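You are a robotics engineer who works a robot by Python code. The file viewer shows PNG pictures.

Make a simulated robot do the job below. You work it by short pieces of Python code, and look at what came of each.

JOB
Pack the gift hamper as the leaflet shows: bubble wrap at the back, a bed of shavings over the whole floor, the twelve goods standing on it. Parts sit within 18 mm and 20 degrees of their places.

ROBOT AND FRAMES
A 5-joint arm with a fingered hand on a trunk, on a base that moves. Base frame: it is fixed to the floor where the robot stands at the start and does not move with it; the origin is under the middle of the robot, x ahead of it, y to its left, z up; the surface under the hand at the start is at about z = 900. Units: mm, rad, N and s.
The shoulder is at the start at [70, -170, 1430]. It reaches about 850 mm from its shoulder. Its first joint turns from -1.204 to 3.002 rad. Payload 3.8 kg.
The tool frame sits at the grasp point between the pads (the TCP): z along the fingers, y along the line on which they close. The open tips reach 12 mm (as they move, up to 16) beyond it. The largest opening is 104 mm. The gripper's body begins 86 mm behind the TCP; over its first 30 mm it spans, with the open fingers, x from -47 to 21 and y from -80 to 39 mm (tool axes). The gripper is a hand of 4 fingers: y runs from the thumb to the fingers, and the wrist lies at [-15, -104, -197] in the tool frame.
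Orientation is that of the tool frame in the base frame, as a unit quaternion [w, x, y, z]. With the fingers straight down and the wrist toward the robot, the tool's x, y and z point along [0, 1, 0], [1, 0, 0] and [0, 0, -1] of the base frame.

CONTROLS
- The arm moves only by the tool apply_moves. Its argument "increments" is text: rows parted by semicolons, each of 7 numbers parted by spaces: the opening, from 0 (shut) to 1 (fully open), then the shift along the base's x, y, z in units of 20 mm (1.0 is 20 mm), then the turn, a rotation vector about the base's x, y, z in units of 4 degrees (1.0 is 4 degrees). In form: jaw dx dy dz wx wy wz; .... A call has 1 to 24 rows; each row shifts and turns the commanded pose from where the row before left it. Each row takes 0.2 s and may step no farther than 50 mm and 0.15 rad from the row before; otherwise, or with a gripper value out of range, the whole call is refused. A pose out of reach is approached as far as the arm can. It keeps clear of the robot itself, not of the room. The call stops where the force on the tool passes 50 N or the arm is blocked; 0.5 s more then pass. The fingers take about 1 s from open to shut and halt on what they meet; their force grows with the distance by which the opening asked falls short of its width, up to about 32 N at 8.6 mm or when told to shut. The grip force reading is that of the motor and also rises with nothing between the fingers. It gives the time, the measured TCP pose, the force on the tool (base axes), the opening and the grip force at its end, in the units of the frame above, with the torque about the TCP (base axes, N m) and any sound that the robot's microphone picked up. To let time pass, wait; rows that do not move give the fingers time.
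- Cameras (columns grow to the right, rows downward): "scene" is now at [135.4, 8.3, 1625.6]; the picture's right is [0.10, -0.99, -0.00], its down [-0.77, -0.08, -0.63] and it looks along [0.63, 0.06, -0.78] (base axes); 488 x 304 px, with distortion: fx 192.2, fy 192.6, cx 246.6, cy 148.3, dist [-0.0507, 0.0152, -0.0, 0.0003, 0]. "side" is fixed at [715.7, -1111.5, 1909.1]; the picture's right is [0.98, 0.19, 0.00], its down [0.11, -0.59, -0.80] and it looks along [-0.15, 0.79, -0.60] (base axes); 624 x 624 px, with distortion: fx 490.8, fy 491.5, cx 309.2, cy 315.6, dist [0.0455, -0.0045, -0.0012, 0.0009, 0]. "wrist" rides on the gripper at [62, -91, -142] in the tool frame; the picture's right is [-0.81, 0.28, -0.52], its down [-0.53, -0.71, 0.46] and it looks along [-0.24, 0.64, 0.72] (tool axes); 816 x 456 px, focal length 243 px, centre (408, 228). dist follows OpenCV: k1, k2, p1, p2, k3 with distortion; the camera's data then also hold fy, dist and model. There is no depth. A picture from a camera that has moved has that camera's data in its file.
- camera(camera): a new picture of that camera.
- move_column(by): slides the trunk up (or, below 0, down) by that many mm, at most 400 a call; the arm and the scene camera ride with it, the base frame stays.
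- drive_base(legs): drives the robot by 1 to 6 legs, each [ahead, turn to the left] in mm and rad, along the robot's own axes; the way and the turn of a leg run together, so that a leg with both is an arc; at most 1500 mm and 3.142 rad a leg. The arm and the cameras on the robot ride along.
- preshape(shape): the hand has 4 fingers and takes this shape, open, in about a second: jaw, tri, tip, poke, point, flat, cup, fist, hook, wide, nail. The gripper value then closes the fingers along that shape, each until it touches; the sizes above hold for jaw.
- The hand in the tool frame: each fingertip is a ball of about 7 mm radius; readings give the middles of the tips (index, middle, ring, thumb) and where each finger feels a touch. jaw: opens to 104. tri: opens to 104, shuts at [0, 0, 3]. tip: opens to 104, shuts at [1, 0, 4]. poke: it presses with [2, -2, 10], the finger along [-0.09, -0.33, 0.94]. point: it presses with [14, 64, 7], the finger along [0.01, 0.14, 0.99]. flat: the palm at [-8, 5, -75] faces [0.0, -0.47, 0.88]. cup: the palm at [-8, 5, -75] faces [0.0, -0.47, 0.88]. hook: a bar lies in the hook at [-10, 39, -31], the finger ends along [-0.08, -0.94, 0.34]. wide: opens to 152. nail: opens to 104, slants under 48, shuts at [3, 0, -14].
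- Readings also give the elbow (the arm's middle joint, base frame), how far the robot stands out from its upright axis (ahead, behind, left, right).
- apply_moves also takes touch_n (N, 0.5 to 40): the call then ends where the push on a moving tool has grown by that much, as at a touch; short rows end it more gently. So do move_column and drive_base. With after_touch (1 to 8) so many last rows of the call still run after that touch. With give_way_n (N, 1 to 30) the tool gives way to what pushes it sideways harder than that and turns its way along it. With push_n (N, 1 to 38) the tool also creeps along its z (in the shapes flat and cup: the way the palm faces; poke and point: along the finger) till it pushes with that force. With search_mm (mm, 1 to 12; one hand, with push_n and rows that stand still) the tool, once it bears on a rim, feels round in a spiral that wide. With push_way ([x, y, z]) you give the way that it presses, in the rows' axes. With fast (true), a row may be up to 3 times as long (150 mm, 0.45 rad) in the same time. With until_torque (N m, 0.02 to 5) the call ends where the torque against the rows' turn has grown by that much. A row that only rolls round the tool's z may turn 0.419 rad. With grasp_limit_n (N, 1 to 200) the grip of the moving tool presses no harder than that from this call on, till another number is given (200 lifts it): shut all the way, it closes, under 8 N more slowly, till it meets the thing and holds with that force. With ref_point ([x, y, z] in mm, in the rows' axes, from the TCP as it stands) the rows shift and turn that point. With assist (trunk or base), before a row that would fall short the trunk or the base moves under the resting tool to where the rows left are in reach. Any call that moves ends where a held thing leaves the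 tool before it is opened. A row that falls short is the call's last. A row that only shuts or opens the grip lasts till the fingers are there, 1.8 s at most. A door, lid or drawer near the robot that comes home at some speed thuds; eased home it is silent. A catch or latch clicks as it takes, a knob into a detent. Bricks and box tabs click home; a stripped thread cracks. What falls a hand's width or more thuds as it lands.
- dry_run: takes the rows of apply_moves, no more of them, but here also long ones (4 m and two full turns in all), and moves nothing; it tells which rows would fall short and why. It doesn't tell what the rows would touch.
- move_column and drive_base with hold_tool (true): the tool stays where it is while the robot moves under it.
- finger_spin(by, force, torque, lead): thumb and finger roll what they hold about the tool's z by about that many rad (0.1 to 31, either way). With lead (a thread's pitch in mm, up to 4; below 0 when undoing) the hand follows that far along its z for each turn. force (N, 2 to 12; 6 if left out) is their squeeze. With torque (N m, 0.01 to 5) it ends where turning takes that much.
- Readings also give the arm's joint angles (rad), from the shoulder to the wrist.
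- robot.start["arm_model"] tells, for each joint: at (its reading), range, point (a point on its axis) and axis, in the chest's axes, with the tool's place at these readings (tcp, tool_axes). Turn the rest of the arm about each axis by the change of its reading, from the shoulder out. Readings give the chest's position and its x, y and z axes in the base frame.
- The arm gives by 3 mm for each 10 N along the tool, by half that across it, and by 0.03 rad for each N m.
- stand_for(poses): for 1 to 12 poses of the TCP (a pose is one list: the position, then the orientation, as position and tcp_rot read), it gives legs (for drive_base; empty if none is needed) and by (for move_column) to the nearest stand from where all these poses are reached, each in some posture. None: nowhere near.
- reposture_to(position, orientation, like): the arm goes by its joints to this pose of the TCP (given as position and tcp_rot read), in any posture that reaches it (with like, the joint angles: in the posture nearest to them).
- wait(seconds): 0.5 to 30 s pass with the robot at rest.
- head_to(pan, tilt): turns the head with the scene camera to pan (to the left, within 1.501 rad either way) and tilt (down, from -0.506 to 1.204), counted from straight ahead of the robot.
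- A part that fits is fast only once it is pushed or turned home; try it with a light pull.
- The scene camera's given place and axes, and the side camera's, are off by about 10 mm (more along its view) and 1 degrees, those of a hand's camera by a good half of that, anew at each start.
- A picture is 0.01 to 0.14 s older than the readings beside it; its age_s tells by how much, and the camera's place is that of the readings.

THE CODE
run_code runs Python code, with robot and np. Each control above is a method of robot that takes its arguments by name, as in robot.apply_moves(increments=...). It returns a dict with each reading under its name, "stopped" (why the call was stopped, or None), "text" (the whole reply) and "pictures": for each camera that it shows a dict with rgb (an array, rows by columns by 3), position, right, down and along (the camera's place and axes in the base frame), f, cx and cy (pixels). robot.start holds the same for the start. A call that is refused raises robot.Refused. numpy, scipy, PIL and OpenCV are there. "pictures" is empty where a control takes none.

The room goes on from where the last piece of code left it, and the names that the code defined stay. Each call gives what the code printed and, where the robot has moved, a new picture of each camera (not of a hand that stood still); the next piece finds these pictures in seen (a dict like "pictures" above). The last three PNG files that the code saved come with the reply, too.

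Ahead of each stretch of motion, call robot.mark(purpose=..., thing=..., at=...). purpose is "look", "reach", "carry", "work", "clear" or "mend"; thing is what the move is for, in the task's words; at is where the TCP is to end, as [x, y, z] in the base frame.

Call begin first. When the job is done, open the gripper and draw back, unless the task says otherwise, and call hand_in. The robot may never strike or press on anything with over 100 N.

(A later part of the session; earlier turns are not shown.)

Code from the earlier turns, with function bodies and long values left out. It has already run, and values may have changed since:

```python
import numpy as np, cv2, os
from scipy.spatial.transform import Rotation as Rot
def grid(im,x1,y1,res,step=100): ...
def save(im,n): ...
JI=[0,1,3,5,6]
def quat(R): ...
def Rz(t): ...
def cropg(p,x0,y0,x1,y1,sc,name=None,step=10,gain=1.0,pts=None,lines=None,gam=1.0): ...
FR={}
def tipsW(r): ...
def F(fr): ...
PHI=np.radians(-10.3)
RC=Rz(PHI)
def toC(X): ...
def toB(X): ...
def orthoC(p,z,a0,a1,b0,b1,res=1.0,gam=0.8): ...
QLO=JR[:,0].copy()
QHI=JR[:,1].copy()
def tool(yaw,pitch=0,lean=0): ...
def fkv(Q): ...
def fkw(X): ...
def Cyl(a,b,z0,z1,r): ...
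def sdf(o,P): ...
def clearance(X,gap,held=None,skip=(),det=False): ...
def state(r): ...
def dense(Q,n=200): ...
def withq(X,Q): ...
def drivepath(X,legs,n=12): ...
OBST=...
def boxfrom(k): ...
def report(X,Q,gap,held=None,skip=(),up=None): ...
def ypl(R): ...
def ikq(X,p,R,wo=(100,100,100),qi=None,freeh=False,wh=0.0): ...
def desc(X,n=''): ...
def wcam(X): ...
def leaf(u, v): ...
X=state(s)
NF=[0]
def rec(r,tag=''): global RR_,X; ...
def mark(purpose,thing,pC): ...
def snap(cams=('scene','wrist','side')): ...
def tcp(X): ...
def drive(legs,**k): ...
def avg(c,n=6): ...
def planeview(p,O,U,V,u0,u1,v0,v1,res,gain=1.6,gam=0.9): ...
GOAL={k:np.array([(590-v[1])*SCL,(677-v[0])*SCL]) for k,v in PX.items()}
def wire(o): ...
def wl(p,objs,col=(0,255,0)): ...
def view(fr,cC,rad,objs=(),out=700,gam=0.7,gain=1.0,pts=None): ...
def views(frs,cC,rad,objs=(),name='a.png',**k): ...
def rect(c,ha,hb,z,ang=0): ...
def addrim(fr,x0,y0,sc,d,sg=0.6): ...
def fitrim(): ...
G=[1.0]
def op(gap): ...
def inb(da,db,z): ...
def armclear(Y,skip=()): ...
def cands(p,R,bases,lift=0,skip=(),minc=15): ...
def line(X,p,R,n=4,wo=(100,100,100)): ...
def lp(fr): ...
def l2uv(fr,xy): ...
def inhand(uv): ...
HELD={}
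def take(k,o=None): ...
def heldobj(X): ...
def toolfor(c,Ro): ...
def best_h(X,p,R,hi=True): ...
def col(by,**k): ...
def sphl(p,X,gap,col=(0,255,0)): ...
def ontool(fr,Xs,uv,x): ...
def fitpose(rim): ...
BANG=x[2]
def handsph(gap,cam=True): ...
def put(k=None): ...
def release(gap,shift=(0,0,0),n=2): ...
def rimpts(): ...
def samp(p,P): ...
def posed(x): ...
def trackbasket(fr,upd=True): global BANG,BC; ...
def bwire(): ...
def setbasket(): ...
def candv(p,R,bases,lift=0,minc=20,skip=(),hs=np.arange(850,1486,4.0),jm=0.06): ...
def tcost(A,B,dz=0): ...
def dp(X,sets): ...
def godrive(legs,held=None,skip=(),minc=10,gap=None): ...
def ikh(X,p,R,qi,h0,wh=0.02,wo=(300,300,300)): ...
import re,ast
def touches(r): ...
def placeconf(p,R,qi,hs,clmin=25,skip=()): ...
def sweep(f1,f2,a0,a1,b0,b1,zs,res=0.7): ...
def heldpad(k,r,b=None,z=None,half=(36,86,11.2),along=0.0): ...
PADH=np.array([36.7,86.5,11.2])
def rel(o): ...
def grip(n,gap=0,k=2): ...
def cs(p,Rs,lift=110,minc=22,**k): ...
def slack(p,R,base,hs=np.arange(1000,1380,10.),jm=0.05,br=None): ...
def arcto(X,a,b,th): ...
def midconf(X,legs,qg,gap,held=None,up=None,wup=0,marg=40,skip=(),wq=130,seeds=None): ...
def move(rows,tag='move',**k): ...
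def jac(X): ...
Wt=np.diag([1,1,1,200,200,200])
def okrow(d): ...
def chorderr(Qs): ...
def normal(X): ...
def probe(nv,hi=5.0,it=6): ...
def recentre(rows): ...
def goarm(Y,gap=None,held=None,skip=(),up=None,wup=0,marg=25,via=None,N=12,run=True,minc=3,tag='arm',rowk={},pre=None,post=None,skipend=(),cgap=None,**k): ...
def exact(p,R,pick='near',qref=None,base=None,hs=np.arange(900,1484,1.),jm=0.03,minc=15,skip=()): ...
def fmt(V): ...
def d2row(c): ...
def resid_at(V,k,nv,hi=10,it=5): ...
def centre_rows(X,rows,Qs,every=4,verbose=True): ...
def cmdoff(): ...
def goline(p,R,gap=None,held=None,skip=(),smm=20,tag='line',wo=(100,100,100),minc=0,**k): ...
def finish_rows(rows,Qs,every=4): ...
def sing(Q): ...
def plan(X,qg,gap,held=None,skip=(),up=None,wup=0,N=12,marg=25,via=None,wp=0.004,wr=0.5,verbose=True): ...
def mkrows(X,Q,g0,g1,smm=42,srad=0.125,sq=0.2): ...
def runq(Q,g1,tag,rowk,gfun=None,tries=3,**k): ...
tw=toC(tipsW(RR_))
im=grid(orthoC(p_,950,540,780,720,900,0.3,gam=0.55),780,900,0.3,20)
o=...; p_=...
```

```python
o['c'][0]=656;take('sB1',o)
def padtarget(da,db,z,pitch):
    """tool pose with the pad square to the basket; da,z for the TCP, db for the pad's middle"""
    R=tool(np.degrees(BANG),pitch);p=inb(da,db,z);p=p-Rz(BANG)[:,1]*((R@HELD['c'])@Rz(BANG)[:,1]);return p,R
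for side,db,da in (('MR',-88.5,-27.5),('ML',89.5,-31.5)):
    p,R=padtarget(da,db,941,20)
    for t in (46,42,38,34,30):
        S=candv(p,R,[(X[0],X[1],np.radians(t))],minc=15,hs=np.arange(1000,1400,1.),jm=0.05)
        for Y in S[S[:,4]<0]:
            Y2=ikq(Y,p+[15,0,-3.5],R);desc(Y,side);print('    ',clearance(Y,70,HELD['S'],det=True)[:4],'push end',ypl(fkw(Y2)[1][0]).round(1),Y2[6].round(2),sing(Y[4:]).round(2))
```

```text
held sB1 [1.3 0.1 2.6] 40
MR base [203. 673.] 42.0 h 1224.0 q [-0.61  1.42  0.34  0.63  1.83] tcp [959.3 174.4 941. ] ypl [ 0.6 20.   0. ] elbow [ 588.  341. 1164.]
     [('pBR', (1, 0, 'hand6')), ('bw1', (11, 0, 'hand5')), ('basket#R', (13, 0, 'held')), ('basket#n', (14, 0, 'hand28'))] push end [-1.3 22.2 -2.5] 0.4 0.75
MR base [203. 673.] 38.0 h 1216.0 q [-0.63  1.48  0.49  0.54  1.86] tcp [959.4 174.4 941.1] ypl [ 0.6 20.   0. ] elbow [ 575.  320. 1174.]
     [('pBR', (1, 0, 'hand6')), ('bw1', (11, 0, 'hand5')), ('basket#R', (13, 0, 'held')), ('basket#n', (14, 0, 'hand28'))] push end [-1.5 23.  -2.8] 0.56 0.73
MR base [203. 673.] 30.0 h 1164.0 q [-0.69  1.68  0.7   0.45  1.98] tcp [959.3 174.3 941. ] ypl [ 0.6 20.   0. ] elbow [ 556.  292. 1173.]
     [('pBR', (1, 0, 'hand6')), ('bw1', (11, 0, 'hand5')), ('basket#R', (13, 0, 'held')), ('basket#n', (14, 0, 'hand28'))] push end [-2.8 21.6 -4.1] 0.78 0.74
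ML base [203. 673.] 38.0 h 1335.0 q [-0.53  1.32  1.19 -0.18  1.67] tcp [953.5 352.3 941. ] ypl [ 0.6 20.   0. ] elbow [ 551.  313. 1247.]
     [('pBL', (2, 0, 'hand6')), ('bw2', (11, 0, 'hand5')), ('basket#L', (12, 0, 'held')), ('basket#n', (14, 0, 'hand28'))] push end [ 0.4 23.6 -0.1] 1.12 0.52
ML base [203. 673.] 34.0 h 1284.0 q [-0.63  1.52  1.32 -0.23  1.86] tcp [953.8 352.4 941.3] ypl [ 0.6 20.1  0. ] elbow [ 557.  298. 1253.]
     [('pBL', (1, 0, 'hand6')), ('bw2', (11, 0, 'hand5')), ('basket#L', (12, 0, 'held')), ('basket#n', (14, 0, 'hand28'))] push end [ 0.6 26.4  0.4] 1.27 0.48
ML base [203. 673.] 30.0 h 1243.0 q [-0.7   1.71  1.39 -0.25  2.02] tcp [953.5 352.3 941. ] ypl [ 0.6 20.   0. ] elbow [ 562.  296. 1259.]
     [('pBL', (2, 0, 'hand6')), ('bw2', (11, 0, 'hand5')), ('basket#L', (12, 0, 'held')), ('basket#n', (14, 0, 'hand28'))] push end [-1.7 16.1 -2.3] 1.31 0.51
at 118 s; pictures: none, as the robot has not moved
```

```python
p,R=padtarget(-28.5,-88.5,941,20)
mark('carry','shavings',p)
col(1216+118-X[3])
godrive([[0,np.radians(38)-X[2]]],HELD['S'])
Yp=exact(p,R,qref=np.array([-0.63,1.48,0.49,0.54,1.86]));desc(Yp)
Yh=Yp.copy();Yh[3]=X[3]
goarm(Yh,held=HELD['S'],up=HELD['up'],wup=0.15,marg=40)
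Yd=X.copy();Yd[3]+=941-tcp(X)[2];print(rel(heldobj(Yd)),clearance(Yd,70,HELD['S'],det=True))
snap();trackbasket('side%d'%NF[0])
p_=F('wrist%d'%NF[0]);_=cropg(p_,60,140,600,456,3,'a.png',gam=0.65,gain=1.1,lines=wl(p_,[heldobj(X),OBST['pBR'],OBST['pBL']],(255,0,0))+wl(p_,bwire()))
```

```text
col t 120.1 stop None tcpC [ 658.   831.3 1087.3] ypl [87.  -1.7 -0.7] F [0.4 0.6 0.7] gap 69.5 gf 7.4 base [204.1 673.3] 45.83 h 1331.8 q [-0.61  2.41  2.27 -0.11  1.87] ['touch: [[6.6, 37.4, 3.8], [-11.3, 37.5, 4.5], [-26.7, 36.8, -0.2], [-0.4, -36.8, 2.7]]']
 drive [[0.0, -0.14]] a max 204.0 [('sA1', (122, 11, 'held')), ('sB2', (145, 0, 'held')), ('sA2', (145, 11, 'held'))]
drive t 121.5 stop None tcpC [ 675.1  770.4 1088. ] ypl [79.6 -1.7 -0.8] F [0.8 0.1 0. ] gap 69.5 gf 8.7 base [204.5 673.2] 38.28 h 1332.0 q [-0.61  2.41  2.27 -0.11  1.87] ['touch: [[6.7, 36.8, 4.3], [-11.3, 37.2, 3.3], [-26.8, 36.9, -0.3], [0.5, -37.1, 2.4]]']
 base [204. 673.] 38.3 h 1224.0 q [-0.62  1.46  0.49  0.54  1.84] tcp [958.3 174.4 941.1] ypl [ 0.6 20.   0. ] elbow [ 575.  320. 1176.]
 path len 755.0 straight 661.0 z 1049.0 1088.0 tilt 21.7 [('leaflet', (37, 36, 'held')), ('basket#l', (39, 36, 'held')), ('basket#r', (40, 59, 'held')), ('basket#R', (43, 59, 'held')), ('basket#L', (44, 45, 'held'))]
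 cmdoff [-0.1  0.4  0. ] corr [-0.3  0.  -0.3] [-2.  0.  0.] [(0, 0.3, 2.6), (3, -0.1, 2.6), (7, 0.8, 2.5), (11, 0.5, 2.4), (15, 2.7, 2.8), (19, 0.0, 0.1), (20, 0.0, 0.1)]
Traceback (most recent call last):
  File "code82", line 8, in <module>
    goarm(Yh,held=HELD['S'],up=HELD['up'],wup=0.15,marg=40)
    ~~~~~^^^^^^^^^^^^^^^^^^^^^^^^^^^^^^^^^^^^^^^^^^^^^^^^^^
  File "code69", line 32, in goarm
    return runq(Q,g1,tag,rowk,**k)
  File "code76", line 46, in runq
    rows=finish_rows(rows,Qs)
  File "code74", line 17, in finish_rows
    if 'every row' not in t: raise Exception('not run: '+t)
                             ^^^^^^^^^^^^^^^^^^^^^^^^^^^^^^
Exception: not run: would fall short: row 16, 18, 19, 21 (row 16: the arm can't take that pose from this posture; short by 21.0 mm and 0.052 rad; another posture of the arm reaches the last pose; with assist the robot looks for a place from which the rows are in reach)
at 121 s; pictures: scene, wrist, side
```

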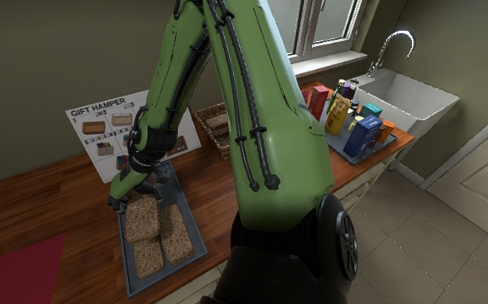

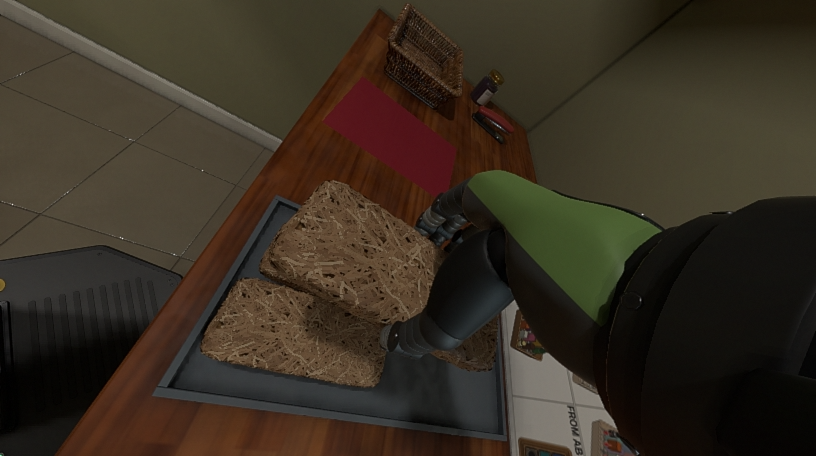

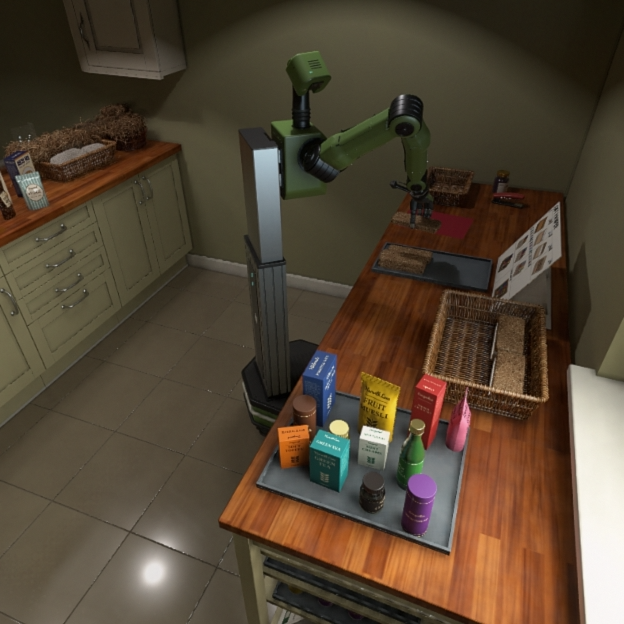

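```python
Q=plan(X,Yh[4:],70,HELD['S'],up=HELD['up'],wup=0.15,marg=40,verbose=False);rows,Qs=mkrows(X,Q,0,0);V=np.array([r.split() for r in rows],float);XX=withq(X,Qs);PP,RRr,_=fkw(XX)
def static(k,nv,ds=np.arange(-6,6.1,1)):
    s_=''
    for d in ds:
        R=Rot.from_rotvec(d*nv[3:]).as_matrix()@RRr[k+1];c=np.r_[PP[k+1]+d*nv[:3]-PP[0],Rot.from_matrix(R@RRr[0].T).as_rotvec()]
        t=robot.dry_run(increments=fmt([d2row(c)])[0])['text'];s_+='#' if ('another posture' in t or 'every row' in t) else '.'
    return s_
def seqband(k,nv,ds=np.arange(-6,6.1,1)):
    s_=''
    for d in ds:
        W=V[:k+1].copy();W[k]+=d2row(d*nv);t=robot.dry_run(increments='; '.join(fmt(W)))['text'].split('(')[0]
        s_+='#' if ('every row' in t or str(k+1) not in re.findall(r'\d+',t)) else '.'
    return s_
nv0=normal(X)
for k in (3,7,9,11,12,13,14,15,16,18,20):
    nv=normal(XX[k+1]);nv*=np.sign(nv@Wt@Wt@nv0);nv0=nv
    print(k,Qs[k+1].round(2),(Wt@nv).round(2),static(k,nv),seqband(k,nv))
```

```text
3 [-0.67  2.22  1.95  0.09  1.84] [ 0.33  0.7  -0.46  0.35  0.17  0.23] .....###..... ....#####....
7 [-0.7   1.99  1.51  0.34  1.81] [ 0.6   0.36 -0.43  0.4   0.23  0.34] .....###..... ...#####.....
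9 [-0.7   1.88  1.32  0.44  1.8 ] [ 0.68  0.2  -0.4   0.37  0.25  0.38] .....###..... ...#####.....
11 [-0.7   1.79  1.13  0.5   1.8 ] [ 0.71  0.05 -0.37  0.34  0.28  0.4 ] .....###..... ....#####....
12 [-0.69  1.74  1.05  0.52  1.81] [ 0.72 -0.02 -0.35  0.33  0.29  0.41] .....###..... ....#####....
13 [-0.69  1.69  0.96  0.54  1.81] [ 0.71 -0.09 -0.34  0.32  0.3   0.42] .....###..... ....#####....
14 [-0.68  1.65  0.88  0.55  1.82] [ 0.71 -0.16 -0.32  0.31  0.32  0.42] .....###..... .....#####...
15 [-0.68  1.61  0.8   0.56  1.82] [ 0.69 -0.22 -0.3   0.31  0.33  0.42] .....###..... .......#####.
16 [-0.67  1.57  0.72  0.56  1.83] [ 0.68 -0.28 -0.28  0.31  0.33  0.42] .....###..... ......#####..
18 [-0.64  1.49  0.57  0.55  1.84] [ 0.63 -0.39 -0.25  0.33  0.33  0.41] .....###..... .......#####.
20 [-0.62  1.46  0.49  0.54  1.84] [ 0.6  -0.45 -0.23  0.34  0.32  0.41] .....###..... .......#####.
at 121 s; pictures: scene, wrist, side
```

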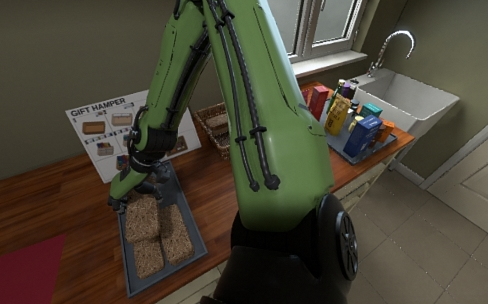

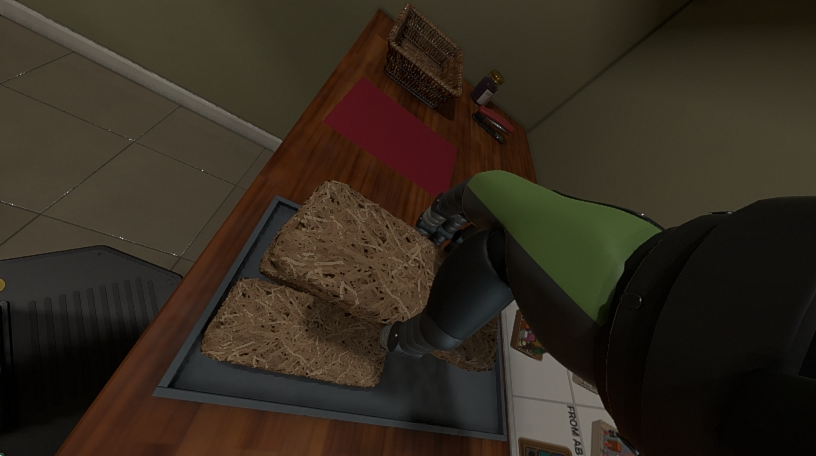

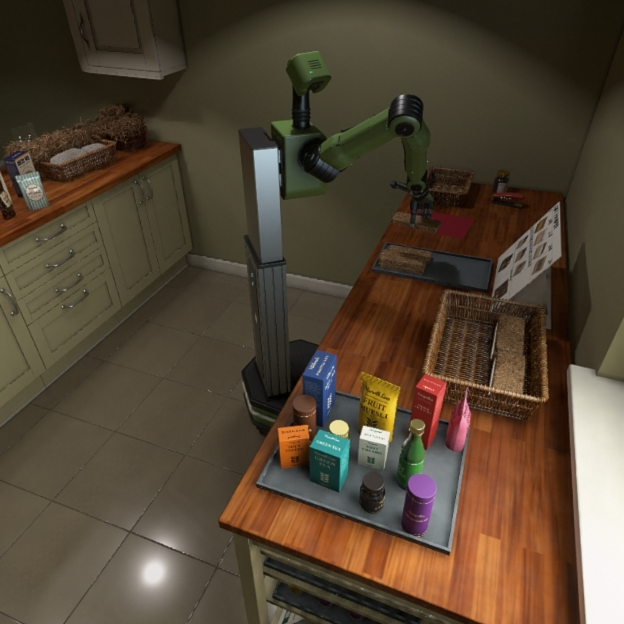

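```python
def tryrows(V):
    t=robot.dry_run(increments='; '.join(fmt(V)))['text'];return t.split('\n')[0][:110]
for kw in (dict(smm=48,srad=0.14,sq=0.25),dict(smm=37,srad=0.11,sq=0.2)):
    rows,Qs=mkrows(X,Q,0,0,**kw);V=np.array([r.split() for r in rows],float)[:24];XX=withq(X,Qs);print(len(rows),tryrows(V));nv0=normal(X)
    for k in range(len(V)-9,len(V)):
        nv=normal(XX[k+1]);nv*=np.sign(nv[0]);print(k,Qs[k+1].round(2),seqband(k,nv))
# coarse first, then very fine rows through the troublesome stretch
rows,Qs=mkrows(X,Q,0,0,smm=48,srad=0.14,sq=0.25);k0=11
D=dense(Qs[k0:k0+4],13);p,R_,_=fkv(D);Rb=Rz(X[2]+PHI)
V=np.vstack([np.array([r.split() for r in rows[:k0]],float),np.c_[np.zeros(12),np.diff(p,axis=0)@Rb.T/20,Rot.from_matrix(R_[1:]@R_[:-1].transpose(0,2,1)).as_rotvec()@Rb.T/np.radians(4)]])
Qs=np.vstack([Qs[:k0],D]);XX=withq(X,Qs);print(tryrows(V))
for k in range(k0,len(V),2):
    nv=normal(XX[k+1]);nv*=np.sign(nv[0]);print(k,Qs[k+1].round(2),seqband(k,nv))
```

```text
19 would fall short: row 16, 17 (row 16: the arm is stretched; short by 35.0 mm and 0.087 rad; another posture of
10 [-0.7   1.78  1.12  0.51  1.81] ...#####.....
11 [-0.69  1.73  1.02  0.53  1.81] ....#####....
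12 [-0.69  1.68  0.93  0.55  1.81] ....#####....
13 [-0.68  1.63  0.84  0.56  1.82] ....#####....
14 [-0.67  1.58  0.75  0.56  1.83] .....#####...
15 [-0.66  1.54  0.66  0.56  1.83] .......#####.
16 [-0.64  1.5   0.58  0.55  1.84] ........#####
17 [-0.63  1.47  0.52  0.54  1.84] .....#####...
18 [-0.62  1.46  0.49  0.54  1.84] ......#####..
23 would fall short: row 16, 23 (row 16: the arm can't take that pose from this posture; short by 12.0 mm and 0.0
14 [-0.69  1.71  0.99  0.54  1.81] .....#####...
15 [-0.69  1.67  0.92  0.55  1.82] .......#####.
16 [-0.68  1.63  0.84  0.56  1.82] ......#####..
17 [-0.67  1.59  0.77  0.56  1.82] .....#####...
18 [-0.66  1.56  0.7   0.56  1.83] .....#####...
19 [-0.65  1.52  0.63  0.56  1.83] .....#####...
20 [-0.64  1.49  0.56  0.55  1.84] .....#####...
21 [-0.63  1.47  0.51  0.54  1.84] .....#####...
22 [-0.62  1.46  0.49  0.54  1.84] .......#####.
every row is in reach
11 [-0.7   1.77  1.1   0.51  1.81] ....#####....
13 [-0.69  1.74  1.05  0.52  1.81] ....#####....
15 [-0.69  1.72  1.    0.53  1.81] .....#####...
17 [-0.69  1.69  0.96  0.54  1.81] .....#####...
19 [-0.69  1.67  0.91  0.55  1.82] ....#####....
21 [-0.68  1.64  0.86  0.55  1.82] ....#####....
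at 121 s; pictures: scene, wrist, side
```

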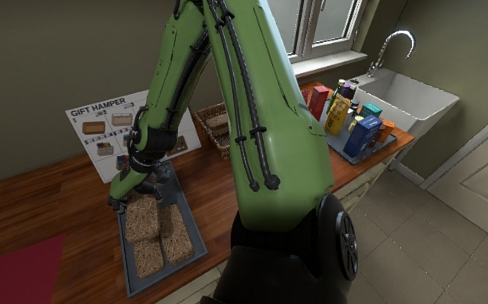

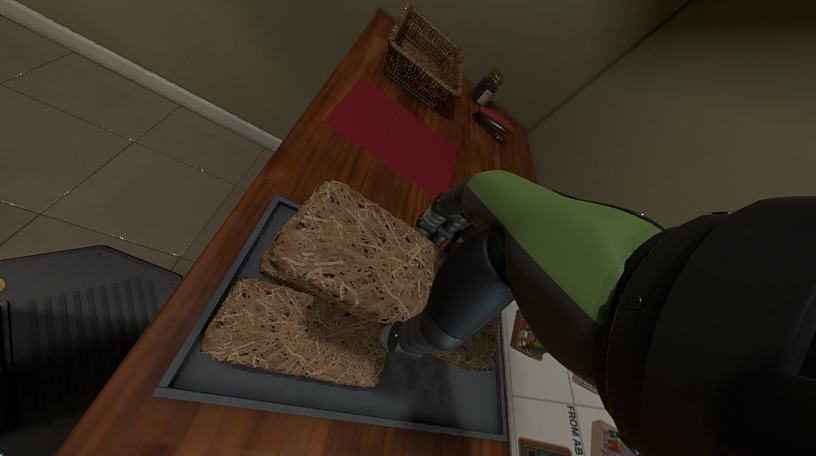

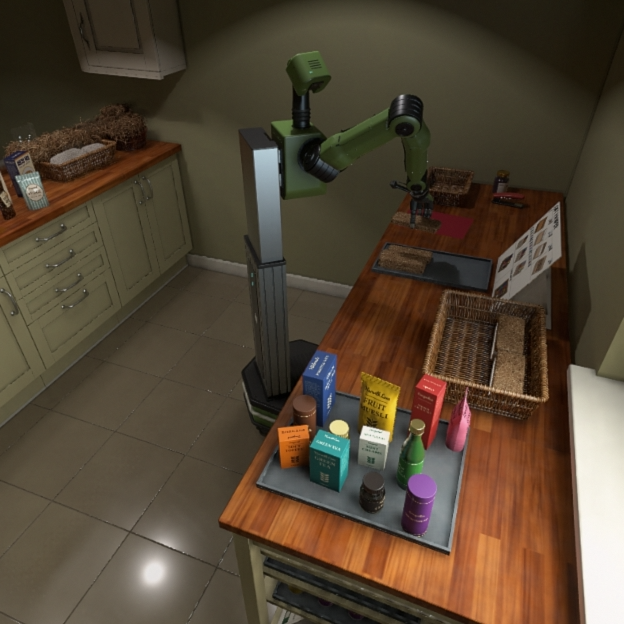

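```python
def jcheck(X,qg,gap,held=None,skip=(),up=None):
    XX=withq(X,dense([X[4:],qg],50));p,R,_=fkw(XX);d=p[-1]-p[0];t=np.clip((p-p[0])@d/(d@d),0,1);dev=np.linalg.norm(p-p[0]-t[:,None]*d,axis=1).max()
    c=clearance(XX,gap,held,skip,True);tilt=None if up is None else np.degrees(np.arccos(np.clip((R@up)[:,2],-1,1))).max().round(1)
    print(' joint line: len',np.linalg.norm(np.diff(p,axis=0),axis=1).sum().round(),'dev',dev.round(),'sink',(min(p[0,2],p[-1,2])-p[:,2].min()).round(),'tilt',tilt,c[:4])
    return c[0][1][0],dev,min(p[0,2],p[-1,2])-p[:,2].min(),tilt
def repost(Y,held=None,skip=(),up=None,minc=12,maxtilt=30):
    c,dev,sink,tilt=jcheck(X,Y[4:],RR_['finger_gap'],held,skip,up)
    if c<minc or dev>185 or sink>42 or (tilt is not None and tilt>maxtilt): raise Exception('joint line not run')
    p,R,_=fkw(np.r_[X[:4],Y[4:]]);like=np.zeros(7);like[JI]=Y[4:]
    r=rec(robot.reposture_to(position=[float(v) for v in toB(p[0])],orientation=quat(RC@R[0]),like=[float(v) for v in like]),'repost')
    print('   off by',(tcp(X)-p[0]).round(1),(X[4:]-Y[4:]).round(2));return r
jcheck(X,Yh[4:],70,HELD['S'],up=HELD['up'])
for x in withq(X,dense([X[4:],Yh[4:]],7)): desc(x)
```

```text
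joint line: len 823.0 dev 208.0 sink 0.0 tilt 22.6 [('leaflet', (32, 28, 'held')), ('basket#r', (40, 49, 'held')), ('basket#R', (43, 49, 'held')), ('basket#n', (70, 49, 'hand16'))]
 base [204. 673.] 38.3 h 1332.0 q [-0.61  2.41  2.27 -0.11  1.87] tcp [ 675.1  770.4 1088. ] ypl [79.5 -1.7 -0.8] elbow [ 638.  510. 1522.]
 base [204. 673.] 38.3 h 1332.0 q [-0.61  2.25  1.97 -0.    1.87] tcp [ 795.3  755.1 1103.4] ypl [68.2  5.9 -3. ] elbow [ 643.  468. 1490.]
 base [204. 673.] 38.3 h 1332.0 q [-0.62  2.09  1.68  0.11  1.86] tcp [ 902.9  693.7 1117.4] ypl [56.  12.3 -3.6] elbow [ 642.  428. 1453.]
 base [204. 673.] 38.3 h 1332.0 q [-0.62  1.94  1.38  0.21  1.86] tcp [ 983.2  591.3 1121.5] ypl [42.8 17.1 -3. ] elbow [ 635.  393. 1414.]
 base [204. 673.] 38.3 h 1332.0 q [-0.62  1.78  1.08  0.32  1.85] tcp [1023.8  459.6 1111. ] ypl [28.9 20.  -1.7] elbow [ 621.  363. 1372.]
 base [204. 673.] 38.3 h 1332.0 q [-0.62  1.62  0.79  0.43  1.85] tcp [1016.3  314.6 1085.5] ypl [14.6 20.9 -0.5] elbow [ 601.  338. 1328.]
 base [204. 673.] 38.3 h 1332.0 q [-0.62  1.46  0.49  0.54  1.84] tcp [ 958.3  174.4 1049.4] ypl [ 0.6 20.   0. ] elbow [ 575.  320. 1285.]
at 121 s; pictures: none, as the robot has not moved
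```

```python
for k,o in OBST.items():
    print(k,o['k'],np.round(o['c'],1),np.round(o['h'],1),np.degrees(np.arctan2(o['R'][1,0],o['R'][0,0])).round(1))
print(HELD)
print(QLO,QHI,np.round(X,3),np.round(Yh,3),np.round(Yp,3))
print(GOAL)
s=snap(('side','wrist','scene'))
save(FR[s[0]][1]['rgb'],'a.png');save(FR[s[1]][1]['rgb'],'b.png')
```

```text
counter b [869.  630.  449.5] [ 371.  1090.   449.5] 0.0
wall b [1317.5  450.  1200. ] [  82.5 1350.  1200. ] 0.0
sill b [1242.5 -320.   985. ] [ 57.5 580.   25. ] 0.0
leaflet b [1068.  721. 1033.] [  3. 212. 152.] -0.6
basket#N b [851.8 263.1 951. ] [  4. 205.  50.] 0.6
basket#F b [1120.2  265.9  951. ] [  4. 205.  50.] 0.6
basket#L b [983.9 462.  951. ] [142.   4.  50.] 0.6
basket#R b [988.  67. 951.] [142.   4.  50.] 0.6
sink b [  855. -1020.   450.] [385. 380. 450.] 0.0
oats b [597.2 -90.8 991.2] [27.  49.6 84.2] -0.1
toffee b [ 593.2 -260.   956.8] [34.7 19.4 49.8] 29.0
tea b [ 687.2 -277.2  969.4] [36.3 26.3 62.4] -4.0
mint b [ 769.9 -195.2  954. ] [31.6 19.4 47. ] 2.7
red b [ 866.7  -85.9 1001.5] [26.4 26.8 94.5] -14.8
honey c [ 683.2 -196.4  950.1] [27.  27.  43.1] 0.0
brown c [ 590.  -181.7  966.1] [28.  28.  59.1] 0.0
dark c [ 796.8 -308.5  950.1] [27.  27.  43.1] 0.0
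purple c [ 895.3 -323.2  976.4] [28.  28.  69.4] 0.0
bottle c [ 860.4 -223.9 1006. ] [29. 29. 99.] 0.0
muesli b [ 754.1 -111.  1001.9] [50.  24.  94.9] -11.1
pink b [950. -50. 986.] [25. 40. 79.] 0.0
basket#n b [838.  262.9 999. ] [  7. 218.   7.] 0.6
basket#f b [1134.  266.  999.] [  7. 218.   7.] 0.6
basket#l b [983.8 476.5 999. ] [154.   7.   7.] 0.6
basket#r b [988.2  52.5 999. ] [154.   7.   7.] 0.6
bw1 b [1054.   178.9  926.7] [36.  86.  18.2] -0.5
bw2 b [1047.3  353.9  926.7] [36.  86.  18.2] 1.0
pBR b [1054.8  176.6  956.2] [36.7 86.5 11.2] -0.3
pBL b [1049.8  356.3  956.2] [36.7 86.5 11.2] 0.7
sB2 b [654.  824.  917.3] [36.7 86.5 11.2] 88.3
sA1 b [645.5 740.  939.8] [36.7 86.5 11.2] 88.5
sA2 b [645.5 740.  917.3] [36.7 86.5 11.2] 88.5
{'name': 'sB1', 'k': 'b', 'h': array([36.7, 86.5, 11.2]), 'c': array([1.33 , 0.108, 2.578]), 'R': array([[-0.   ,  1.   , -0.016],
       [ 1.   , -0.   , -0.029],
       [-0.029, -0.016, -0.999]]), 'up': array([-0.016, -0.029, -0.999]), 'S': array([[-73.949, -25.381,   4.489,  11.2  ],
       [-73.957,  -8.388,   3.993,  11.2  ],
       [-73.965,   8.604,   3.498,  11.2  ],
       [-73.972,  25.597,   3.002,  11.2  ],
       [-57.218, -25.381,   4.23 ,  11.2  ],
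       [-57.226,  -8.388,   3.734,  11.2  ],
       [-57.233,   8.604,   3.238,  11.2  ],
       [-57.241,  25.597,   2.742,  11.2  ],
       [-40.487, -25.381,   3.97 ,  11.2  ],
       [-40.494,  -8.388,   3.474,  11.2  ],
       [-40.502,   8.604,   2.979,  11.2  ],
       [-40.51 ,  25.597,   2.483,  11.2  ],
       [-23.755, -25.381,   3.711,  11.2  ],
       [-23.763,  -8.388,   3.215,  11.2  ],
       [-23.771,   8.604,   2.719,  11.2  ],
       [-23.778,  25.597,   2.223,  11.2  ],
       [ -7.024, -25.381,   3.451,  11.2  ],
       [ -7.032,  -8.388,   2.955,  11.2  ],
       [ -7.039,   8.604,   2.459,  11.2  ],
       [ -7.047,  25.597,   1.964,  11.2  ],
       [  9.707, -25.381,   3.192,  11.2  ],
       [  9.7  ,  -8.388,   2.696,  11.2  ],
       [  9.692,   8.604,   2.2  ,  11.2  ],
       [  9.684,  25.597,   1.704,  11.2  ],
       [ 26.439, -25.381,   2.932,  11.2  ],
       [ 26.431,  -8.388,   2.436,  11.2  ],
       [ 26.423,   8.604,   1.94 ,  11.2  ],
       [ 26.416,  25.597,   1.445,  11.2  ],
       [ 43.17 , -25.381,   2.673,  11.2  ],
       [ 43.162,  -8.388,   2.177,  11.2  ],
       [ 43.155,   8.604,   1.681,  11.2  ],
       [ 43.147,  25.597,   1.185,  11.2  ],
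       [ 59.901, -25.381,   2.413,  11.2  ],
       [ 59.894,  -8.388,   1.917,  11.2  ],
       [ 59.886,   8.604,   1.421,  11.2  ],
       [ 59.878,  25.597,   0.926,  11.2  ],
       [ 76.633, -25.381,   2.154,  11.2  ],
       [ 76.625,  -8.388,   1.658,  11.2  ],
       [ 76.617,   8.604,   1.162,  11.2  ],
       [ 76.609,  25.597,   0.666,  11.2  ]])}
[-1.152 -0.401  0.29  -2.007 -3.002] [2.967 2.566 2.513 2.007 3.002] [ 204.48   673.197    0.668 1332.021   -0.613    2.409    2.272   -0.112    1.873] [ 204.48   673.197    0.668 1332.021   -0.621    1.461    0.489    0.54     1.841] [ 204.48   673.197    0.668 1223.723   -0.621    1.461    0.489    0.54     1.841]
{'oats': array([ 76.3, 119.9]), 'red': array([76.3  , 35.316]), 'muesli': array([ 75.864, -54.936]), 'bottle': array([  75.864, -140.392]), 'tea': array([  0.436, 129.928]), 'purple': array([ 0.   , 45.344]), 'pink': array([  0.   , -49.268]), 'brown': array([  -0.436, -135.16 ]), 'dark': array([-75.428, 135.16 ]), 'toffee': array([-75.428,  49.268]), 'mint': array([-75.864, -47.96 ]), 'honey': array([ -76.3  , -135.596])}
frames ['side24', 'wrist24', 'scene24']
at 121 s; pictures: a.png, b.png
```

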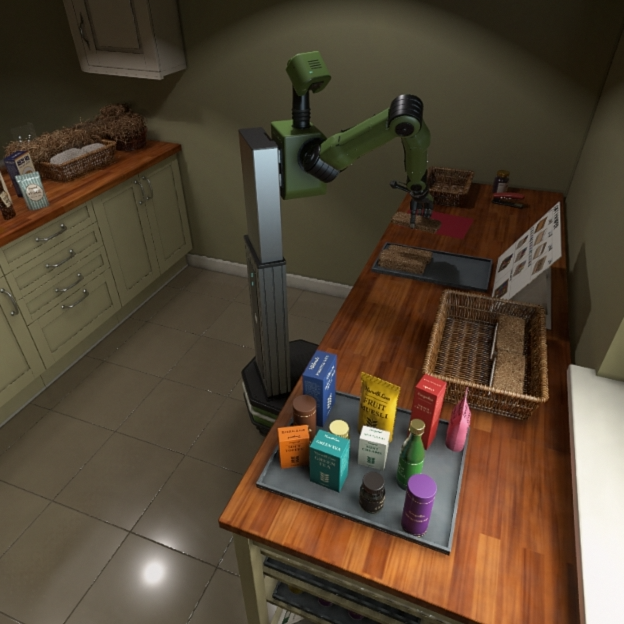

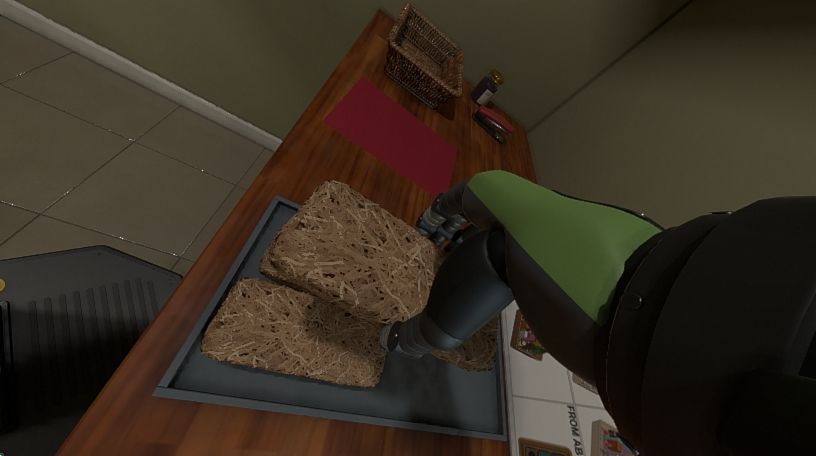

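```python
Q=goarm(Yh,held=HELD['S'],up=HELD['up'],wup=1.0,marg=40,run=False)
print(np.round(Q,2)); print(np.round(sing(Q),2))
for rk in (dict(smm=42,srad=0.125,sq=0.2),dict(smm=38,srad=0.11,sq=0.14),dict(smm=34,srad=0.10,sq=0.12)):
    rows,Qs=mkrows(X,Q,G[0],G[0],**rk);print(rk,len(rows))
    if len(rows)<=24:
        try:
            rr=finish_rows(rows,Qs);print('ok')
        except Exception as e: print(e)
```

```text
path len 744.0 straight 661.0 z 1049.0 1088.0 tilt 21.7 [('leaflet', (37, 37, 'held')), ('basket#l', (39, 43, 'held')), ('basket#r', (40, 59, 'held')), ('basket#R', (43, 59, 'held')), ('basket#L', (45, 43, 'held'))]
[[-0.61  2.41  2.27 -0.11  1.87]
 [-0.67  2.35  2.08  0.03  1.83]
 [-0.71  2.29  1.89  0.17  1.8 ]
 [-0.76  2.24  1.71  0.3   1.78]
 [-0.79  2.18  1.53  0.43  1.76]
 [-0.83  2.11  1.36  0.54  1.76]
 [-0.85  2.04  1.2   0.63  1.76]
 [-0.87  1.97  1.05  0.7   1.78]
 [-0.88  1.89  0.92  0.74  1.79]
 [-0.87  1.79  0.81  0.74  1.81]
 [-0.83  1.69  0.71  0.7   1.83]
 [-0.75  1.57  0.6   0.63  1.84]
 [-0.62  1.46  0.49  0.54  1.84]]
[1.19 1.17 1.15 1.13 1.11 1.09 1.06 1.03 1.   0.95 0.89 0.82 0.73]
{'smm': 42, 'srad': 0.125, 'sq': 0.2} 21
 cmdoff [-0.1  0.4  0. ] corr [-0.2  0.  -0.3] [-2. -0.  0.] [(0, 0.3, 2.6), (3, 0.0, 2.5), (7, 0.6, 2.5), (11, -0.4, 2.5), (15, 2.5, 2.6), (19, 0.0, 0.1), (20, 0.0, 0.1)]
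not run: would fall short: row 16 (row 16: the arm is stretched; short by 10.0 mm and 0.035 rad; another posture of the arm reaches the last pose; with assist the robot looks for a place from which the rows are in reach)
{'smm': 38, 'srad': 0.11, 'sq': 0.14} 23
 cmdoff [-0.1  0.4  0. ] corr [-0.1  0.1 -0.3] [-2.  0.  0.] [(0, 0.4, 2.5), (3, 0.1, 2.6), (7, 0.4, 2.5), (11, -0.4, 2.5), (15, 2.5, 2.6), (19, 0.0, 0.1), (22, 0.0, 0.1)]
not run: would fall short: row 17, 21, 23 (row 17: the arm can't take that pose from this posture; short by 36.0 mm and 0.105 rad; another posture of the arm reaches the last pose; with assist the robot looks for a place from which the rows are in reach)
{'smm': 34, 'srad': 0.1, 'sq': 0.12} 26
at 121 s; pictures: scene, wrist, side
```

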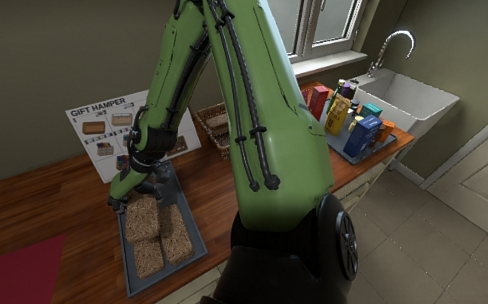

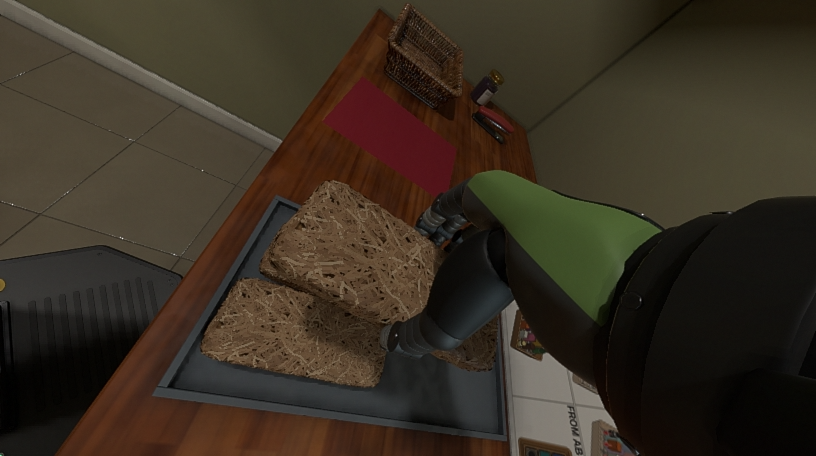

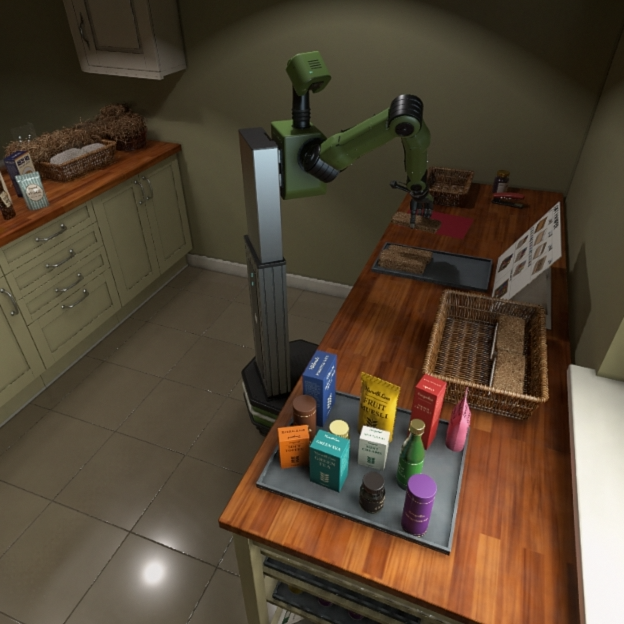

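```python
def dryok(Q,rk,X0=None):
    rows,Qs=mkrows(X,Q,G[0],G[0],**rk)
    t=robot.dry_run(increments='; '.join(rows[:24]))['text'].split('\n')[0]
    return len(rows),t[:150],Qs
QL=np.array([X[4:],Yh[4:]])
for rk in (dict(smm=46,srad=0.135,sq=0.2),dict(smm=42,srad=0.125,sq=0.12)):
    n,t,Qs=dryok(QL,rk);print('lin',n,t)
    n,t,Qs=dryok(Q,rk);print('opt',n,t)
# where exactly does it lose the path
rows,Qs=mkrows(X,Q,G[0],G[0],smm=42,srad=0.125,sq=0.2)
for k in range(12,19):
    t=robot.dry_run(increments='; '.join(rows[:k+1]))['text']
    print(k+1,Qs[k+1].round(2),t.replace('\n',' | ')[:420])
```

```text
lin 21 would fall short: row 16, 17, 20 (row 16: the arm can't take that pose from this posture; short by 23.0 mm and 0.035 rad; another posture of the arm r
opt 20 would fall short: row 16 (row 16: the arm is stretched; short by 10.0 mm and 0.035 rad; another posture of the arm reaches the last pose; with assist 
lin 23 would fall short: row 16, 18, 19, 20, 21, 22, 23 (row 16: the arm can't take that pose from this posture; short by 20.0 mm and 0.035 rad; another post
opt 22 would fall short: row 16 (row 16: the arm can't take that pose from this posture; short by 10.0 mm and 0.035 rad; another posture of the arm reaches t
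13 [-0.88  1.87  0.9   0.74  1.8 ] every row is in reach | fingertips at the last pose, as now bent (base frame): [[1058.0, 284.0, 1057.0], [1068.0, 271.0, 1057.0], [1077.0, 257.0, 1061.0], [991.0, 233.0, 1055.0]]
14 [-0.88  1.81  0.83  0.74  1.81] every row is in reach | fingertips at the last pose, as now bent (base frame): [[1056.0, 240.0, 1055.0], [1065.0, 225.0, 1056.0], [1072.0, 211.0, 1060.0], [985.0, 195.0, 1052.0]]
15 [-0.86  1.75  0.76  0.73  1.82] every row is in reach | fingertips at the last pose, as now bent (base frame): [[1052.0, 195.0, 1054.0], [1059.0, 180.0, 1055.0], [1065.0, 165.0, 1059.0], [977.0, 158.0, 1049.0]]
16 [-0.83  1.68  0.7   0.7   1.83] every row is in reach | fingertips at the last pose, as now bent (base frame): [[1046.0, 150.0, 1054.0], [1052.0, 134.0, 1055.0], [1056.0, 119.0, 1059.0], [968.0, 122.0, 1045.0]]
17 [-0.79  1.62  0.65  0.67  1.83] would fall short: row 17 (row 17: the arm is stretched; short by 36.0 mm and 0.122 rad; another posture of the arm reaches the last pose; with assist the robot looks for a place from which the rows are in reach) | fingertips at the last pose, as now bent (base frame): [[1039.0, 108.0, 1055.0], [1043.0, 92.0, 1055.0], [1045.0, 76.0, 1060.0], [958.0, 89.0, 1041.0]]
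18 [-0.74  1.56  0.59  0.63  1.84] would fall short: row 17 (row 17: the arm is stretched; short by 36.0 mm and 0.122 rad; another posture of the arm reaches the last pose; with assist the robot looks for a place from which the rows are in reach) | fingertips at the last pose, as now bent (base frame): [[1032.0, 70.0, 1056.0], [1034.0, 53.0, 1057.0], [1034.0, 37.0, 1061.0], [951.0, 59.0, 1038.0]]
19 [-0.68  1.51  0.54  0.58  1.84] would fall short: row 17 (row 17: the arm is stretched; short by 36.0 mm and 0.122 rad; another posture of the arm reaches the last pose; with assist the robot looks for a place from which the rows are in reach) | fingertips at the last pose, as now bent (base frame): [[1025.0, 34.0, 1059.0], [1024.0, 17.0, 1059.0], [1022.0, 1.0, 1064.0], [944.0, 32.0, 1036.0]]
at 121 s; pictures: scene, wrist, side
```

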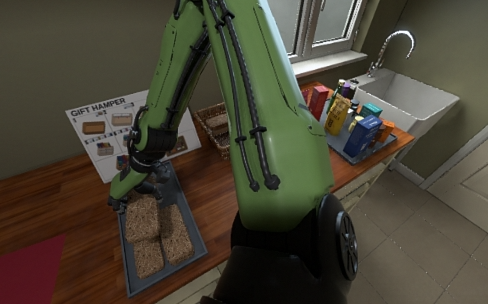

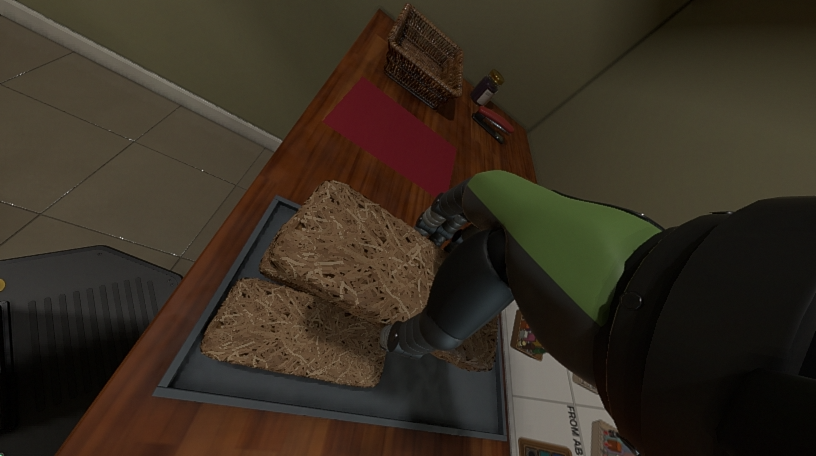

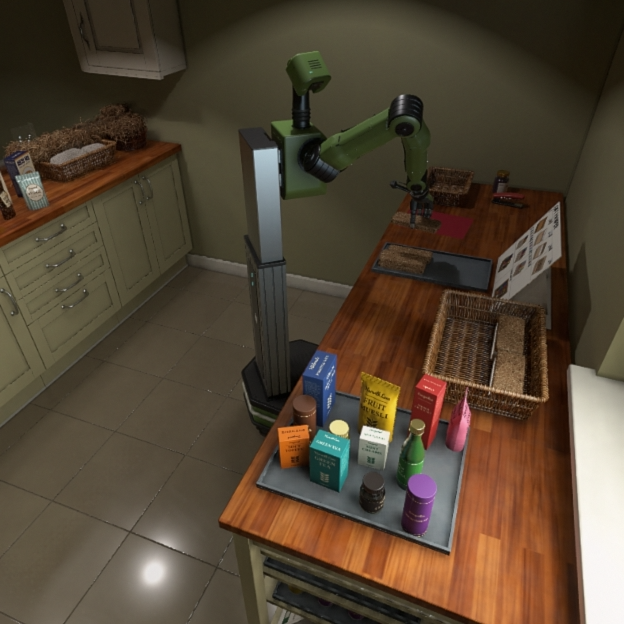

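```python
Ym=withq(X,Q[7])[0]
jcheck(Ym,Yh[4:],69.5,HELD['S'],(),HELD['up'])
mark('carry','shavings',tcp(Yp))
r=runq(Q[:8],G[0],'swing',{})
r=repost(Yh,held=HELD['S'],up=HELD['up'])
s=snap(('side','wrist'))
trackbasket(s[0])
o=heldobj(X);print(rel(o))
views([s[1],s[0]],inb(0,-80,950),200,[o,OBST['pBR'],OBST['pBL']]+bwire())
```

```text
joint line: len 354.0 dev 49.0 sink 0.0 tilt 21.7 [('leaflet', (39, 0, 'held')), ('basket#l', (40, 0, 'held')), ('basket#r', (40, 49, 'held')), ('basket#R', (43, 49, 'held'))]
 cmdoff [-0.1  0.4  0. ] corr [-0.3  0.1 -0.1] [-2. -0. -0.] [(0, 0.3, 2.6), (3, 0.0, 2.5), (7, 0.7, 2.6), (11, -0.4, 2.5), (12, -0.2, 2.5)]
swing t 124.6 stop None tcpC [ 950.5  509.1 1063.6] ypl [53.2  0.2  1.3] F [0.8 0.1 0.3] gap 69.5 gf 7.9 base [204.1 672. ] 38.28 h 1331.4 q [-0.87  1.97  1.05  0.71  1.78] ['touch: [[5.2, 37.0, 4.2], [-11.8, 36.9, 4.5], [-28.0, 36.7, 0.2], [-0.7, -36.7, 3.9]]', "joints allow a turn about the tool's z of: [0.0, 0.0]"]
 joint line: len 355.0 dev 49.0 sink 0.0 tilt 21.7 [('basket#r', (39, 49, 'held')), ('leaflet', (40, 0, 'held')), ('basket#l', (41, 0, 'held')), ('basket#R', (42, 49, 'held'))]
repost t 126.4 stop None tcpC [ 957.5  173.9 1049.5] ypl [ 0.2 20.2 -0.1] F [-0.6 -0.6 -0.3] gap 69.4 gf 8.4 base [205.  673.9] 38.29 h 1335.8 q [-0.62  1.45  0.49  0.53  1.83] ['touch: [[6.2, 37.7, 4.0], [-10.8, 38.0, 4.4], [-27.3, 38.0, -0.1], [0.9, -36.3, 2.8]]']
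   off by [-0.4  0.7  0.7] [ 0.   -0.01  0.   -0.01 -0.01]
frames ['side25', 'wrist25']
basket side25 [985.4 264.3] 0.77 cost 26.3
(array([ -28.1,  -88.7, 1047.1]), array([  0.7, -21.7,  -0.2]))
wrist25 crop 154 114 1
side25 crop 412 297 5
at 126 s; pictures: scene, wrist, side, a.png
```

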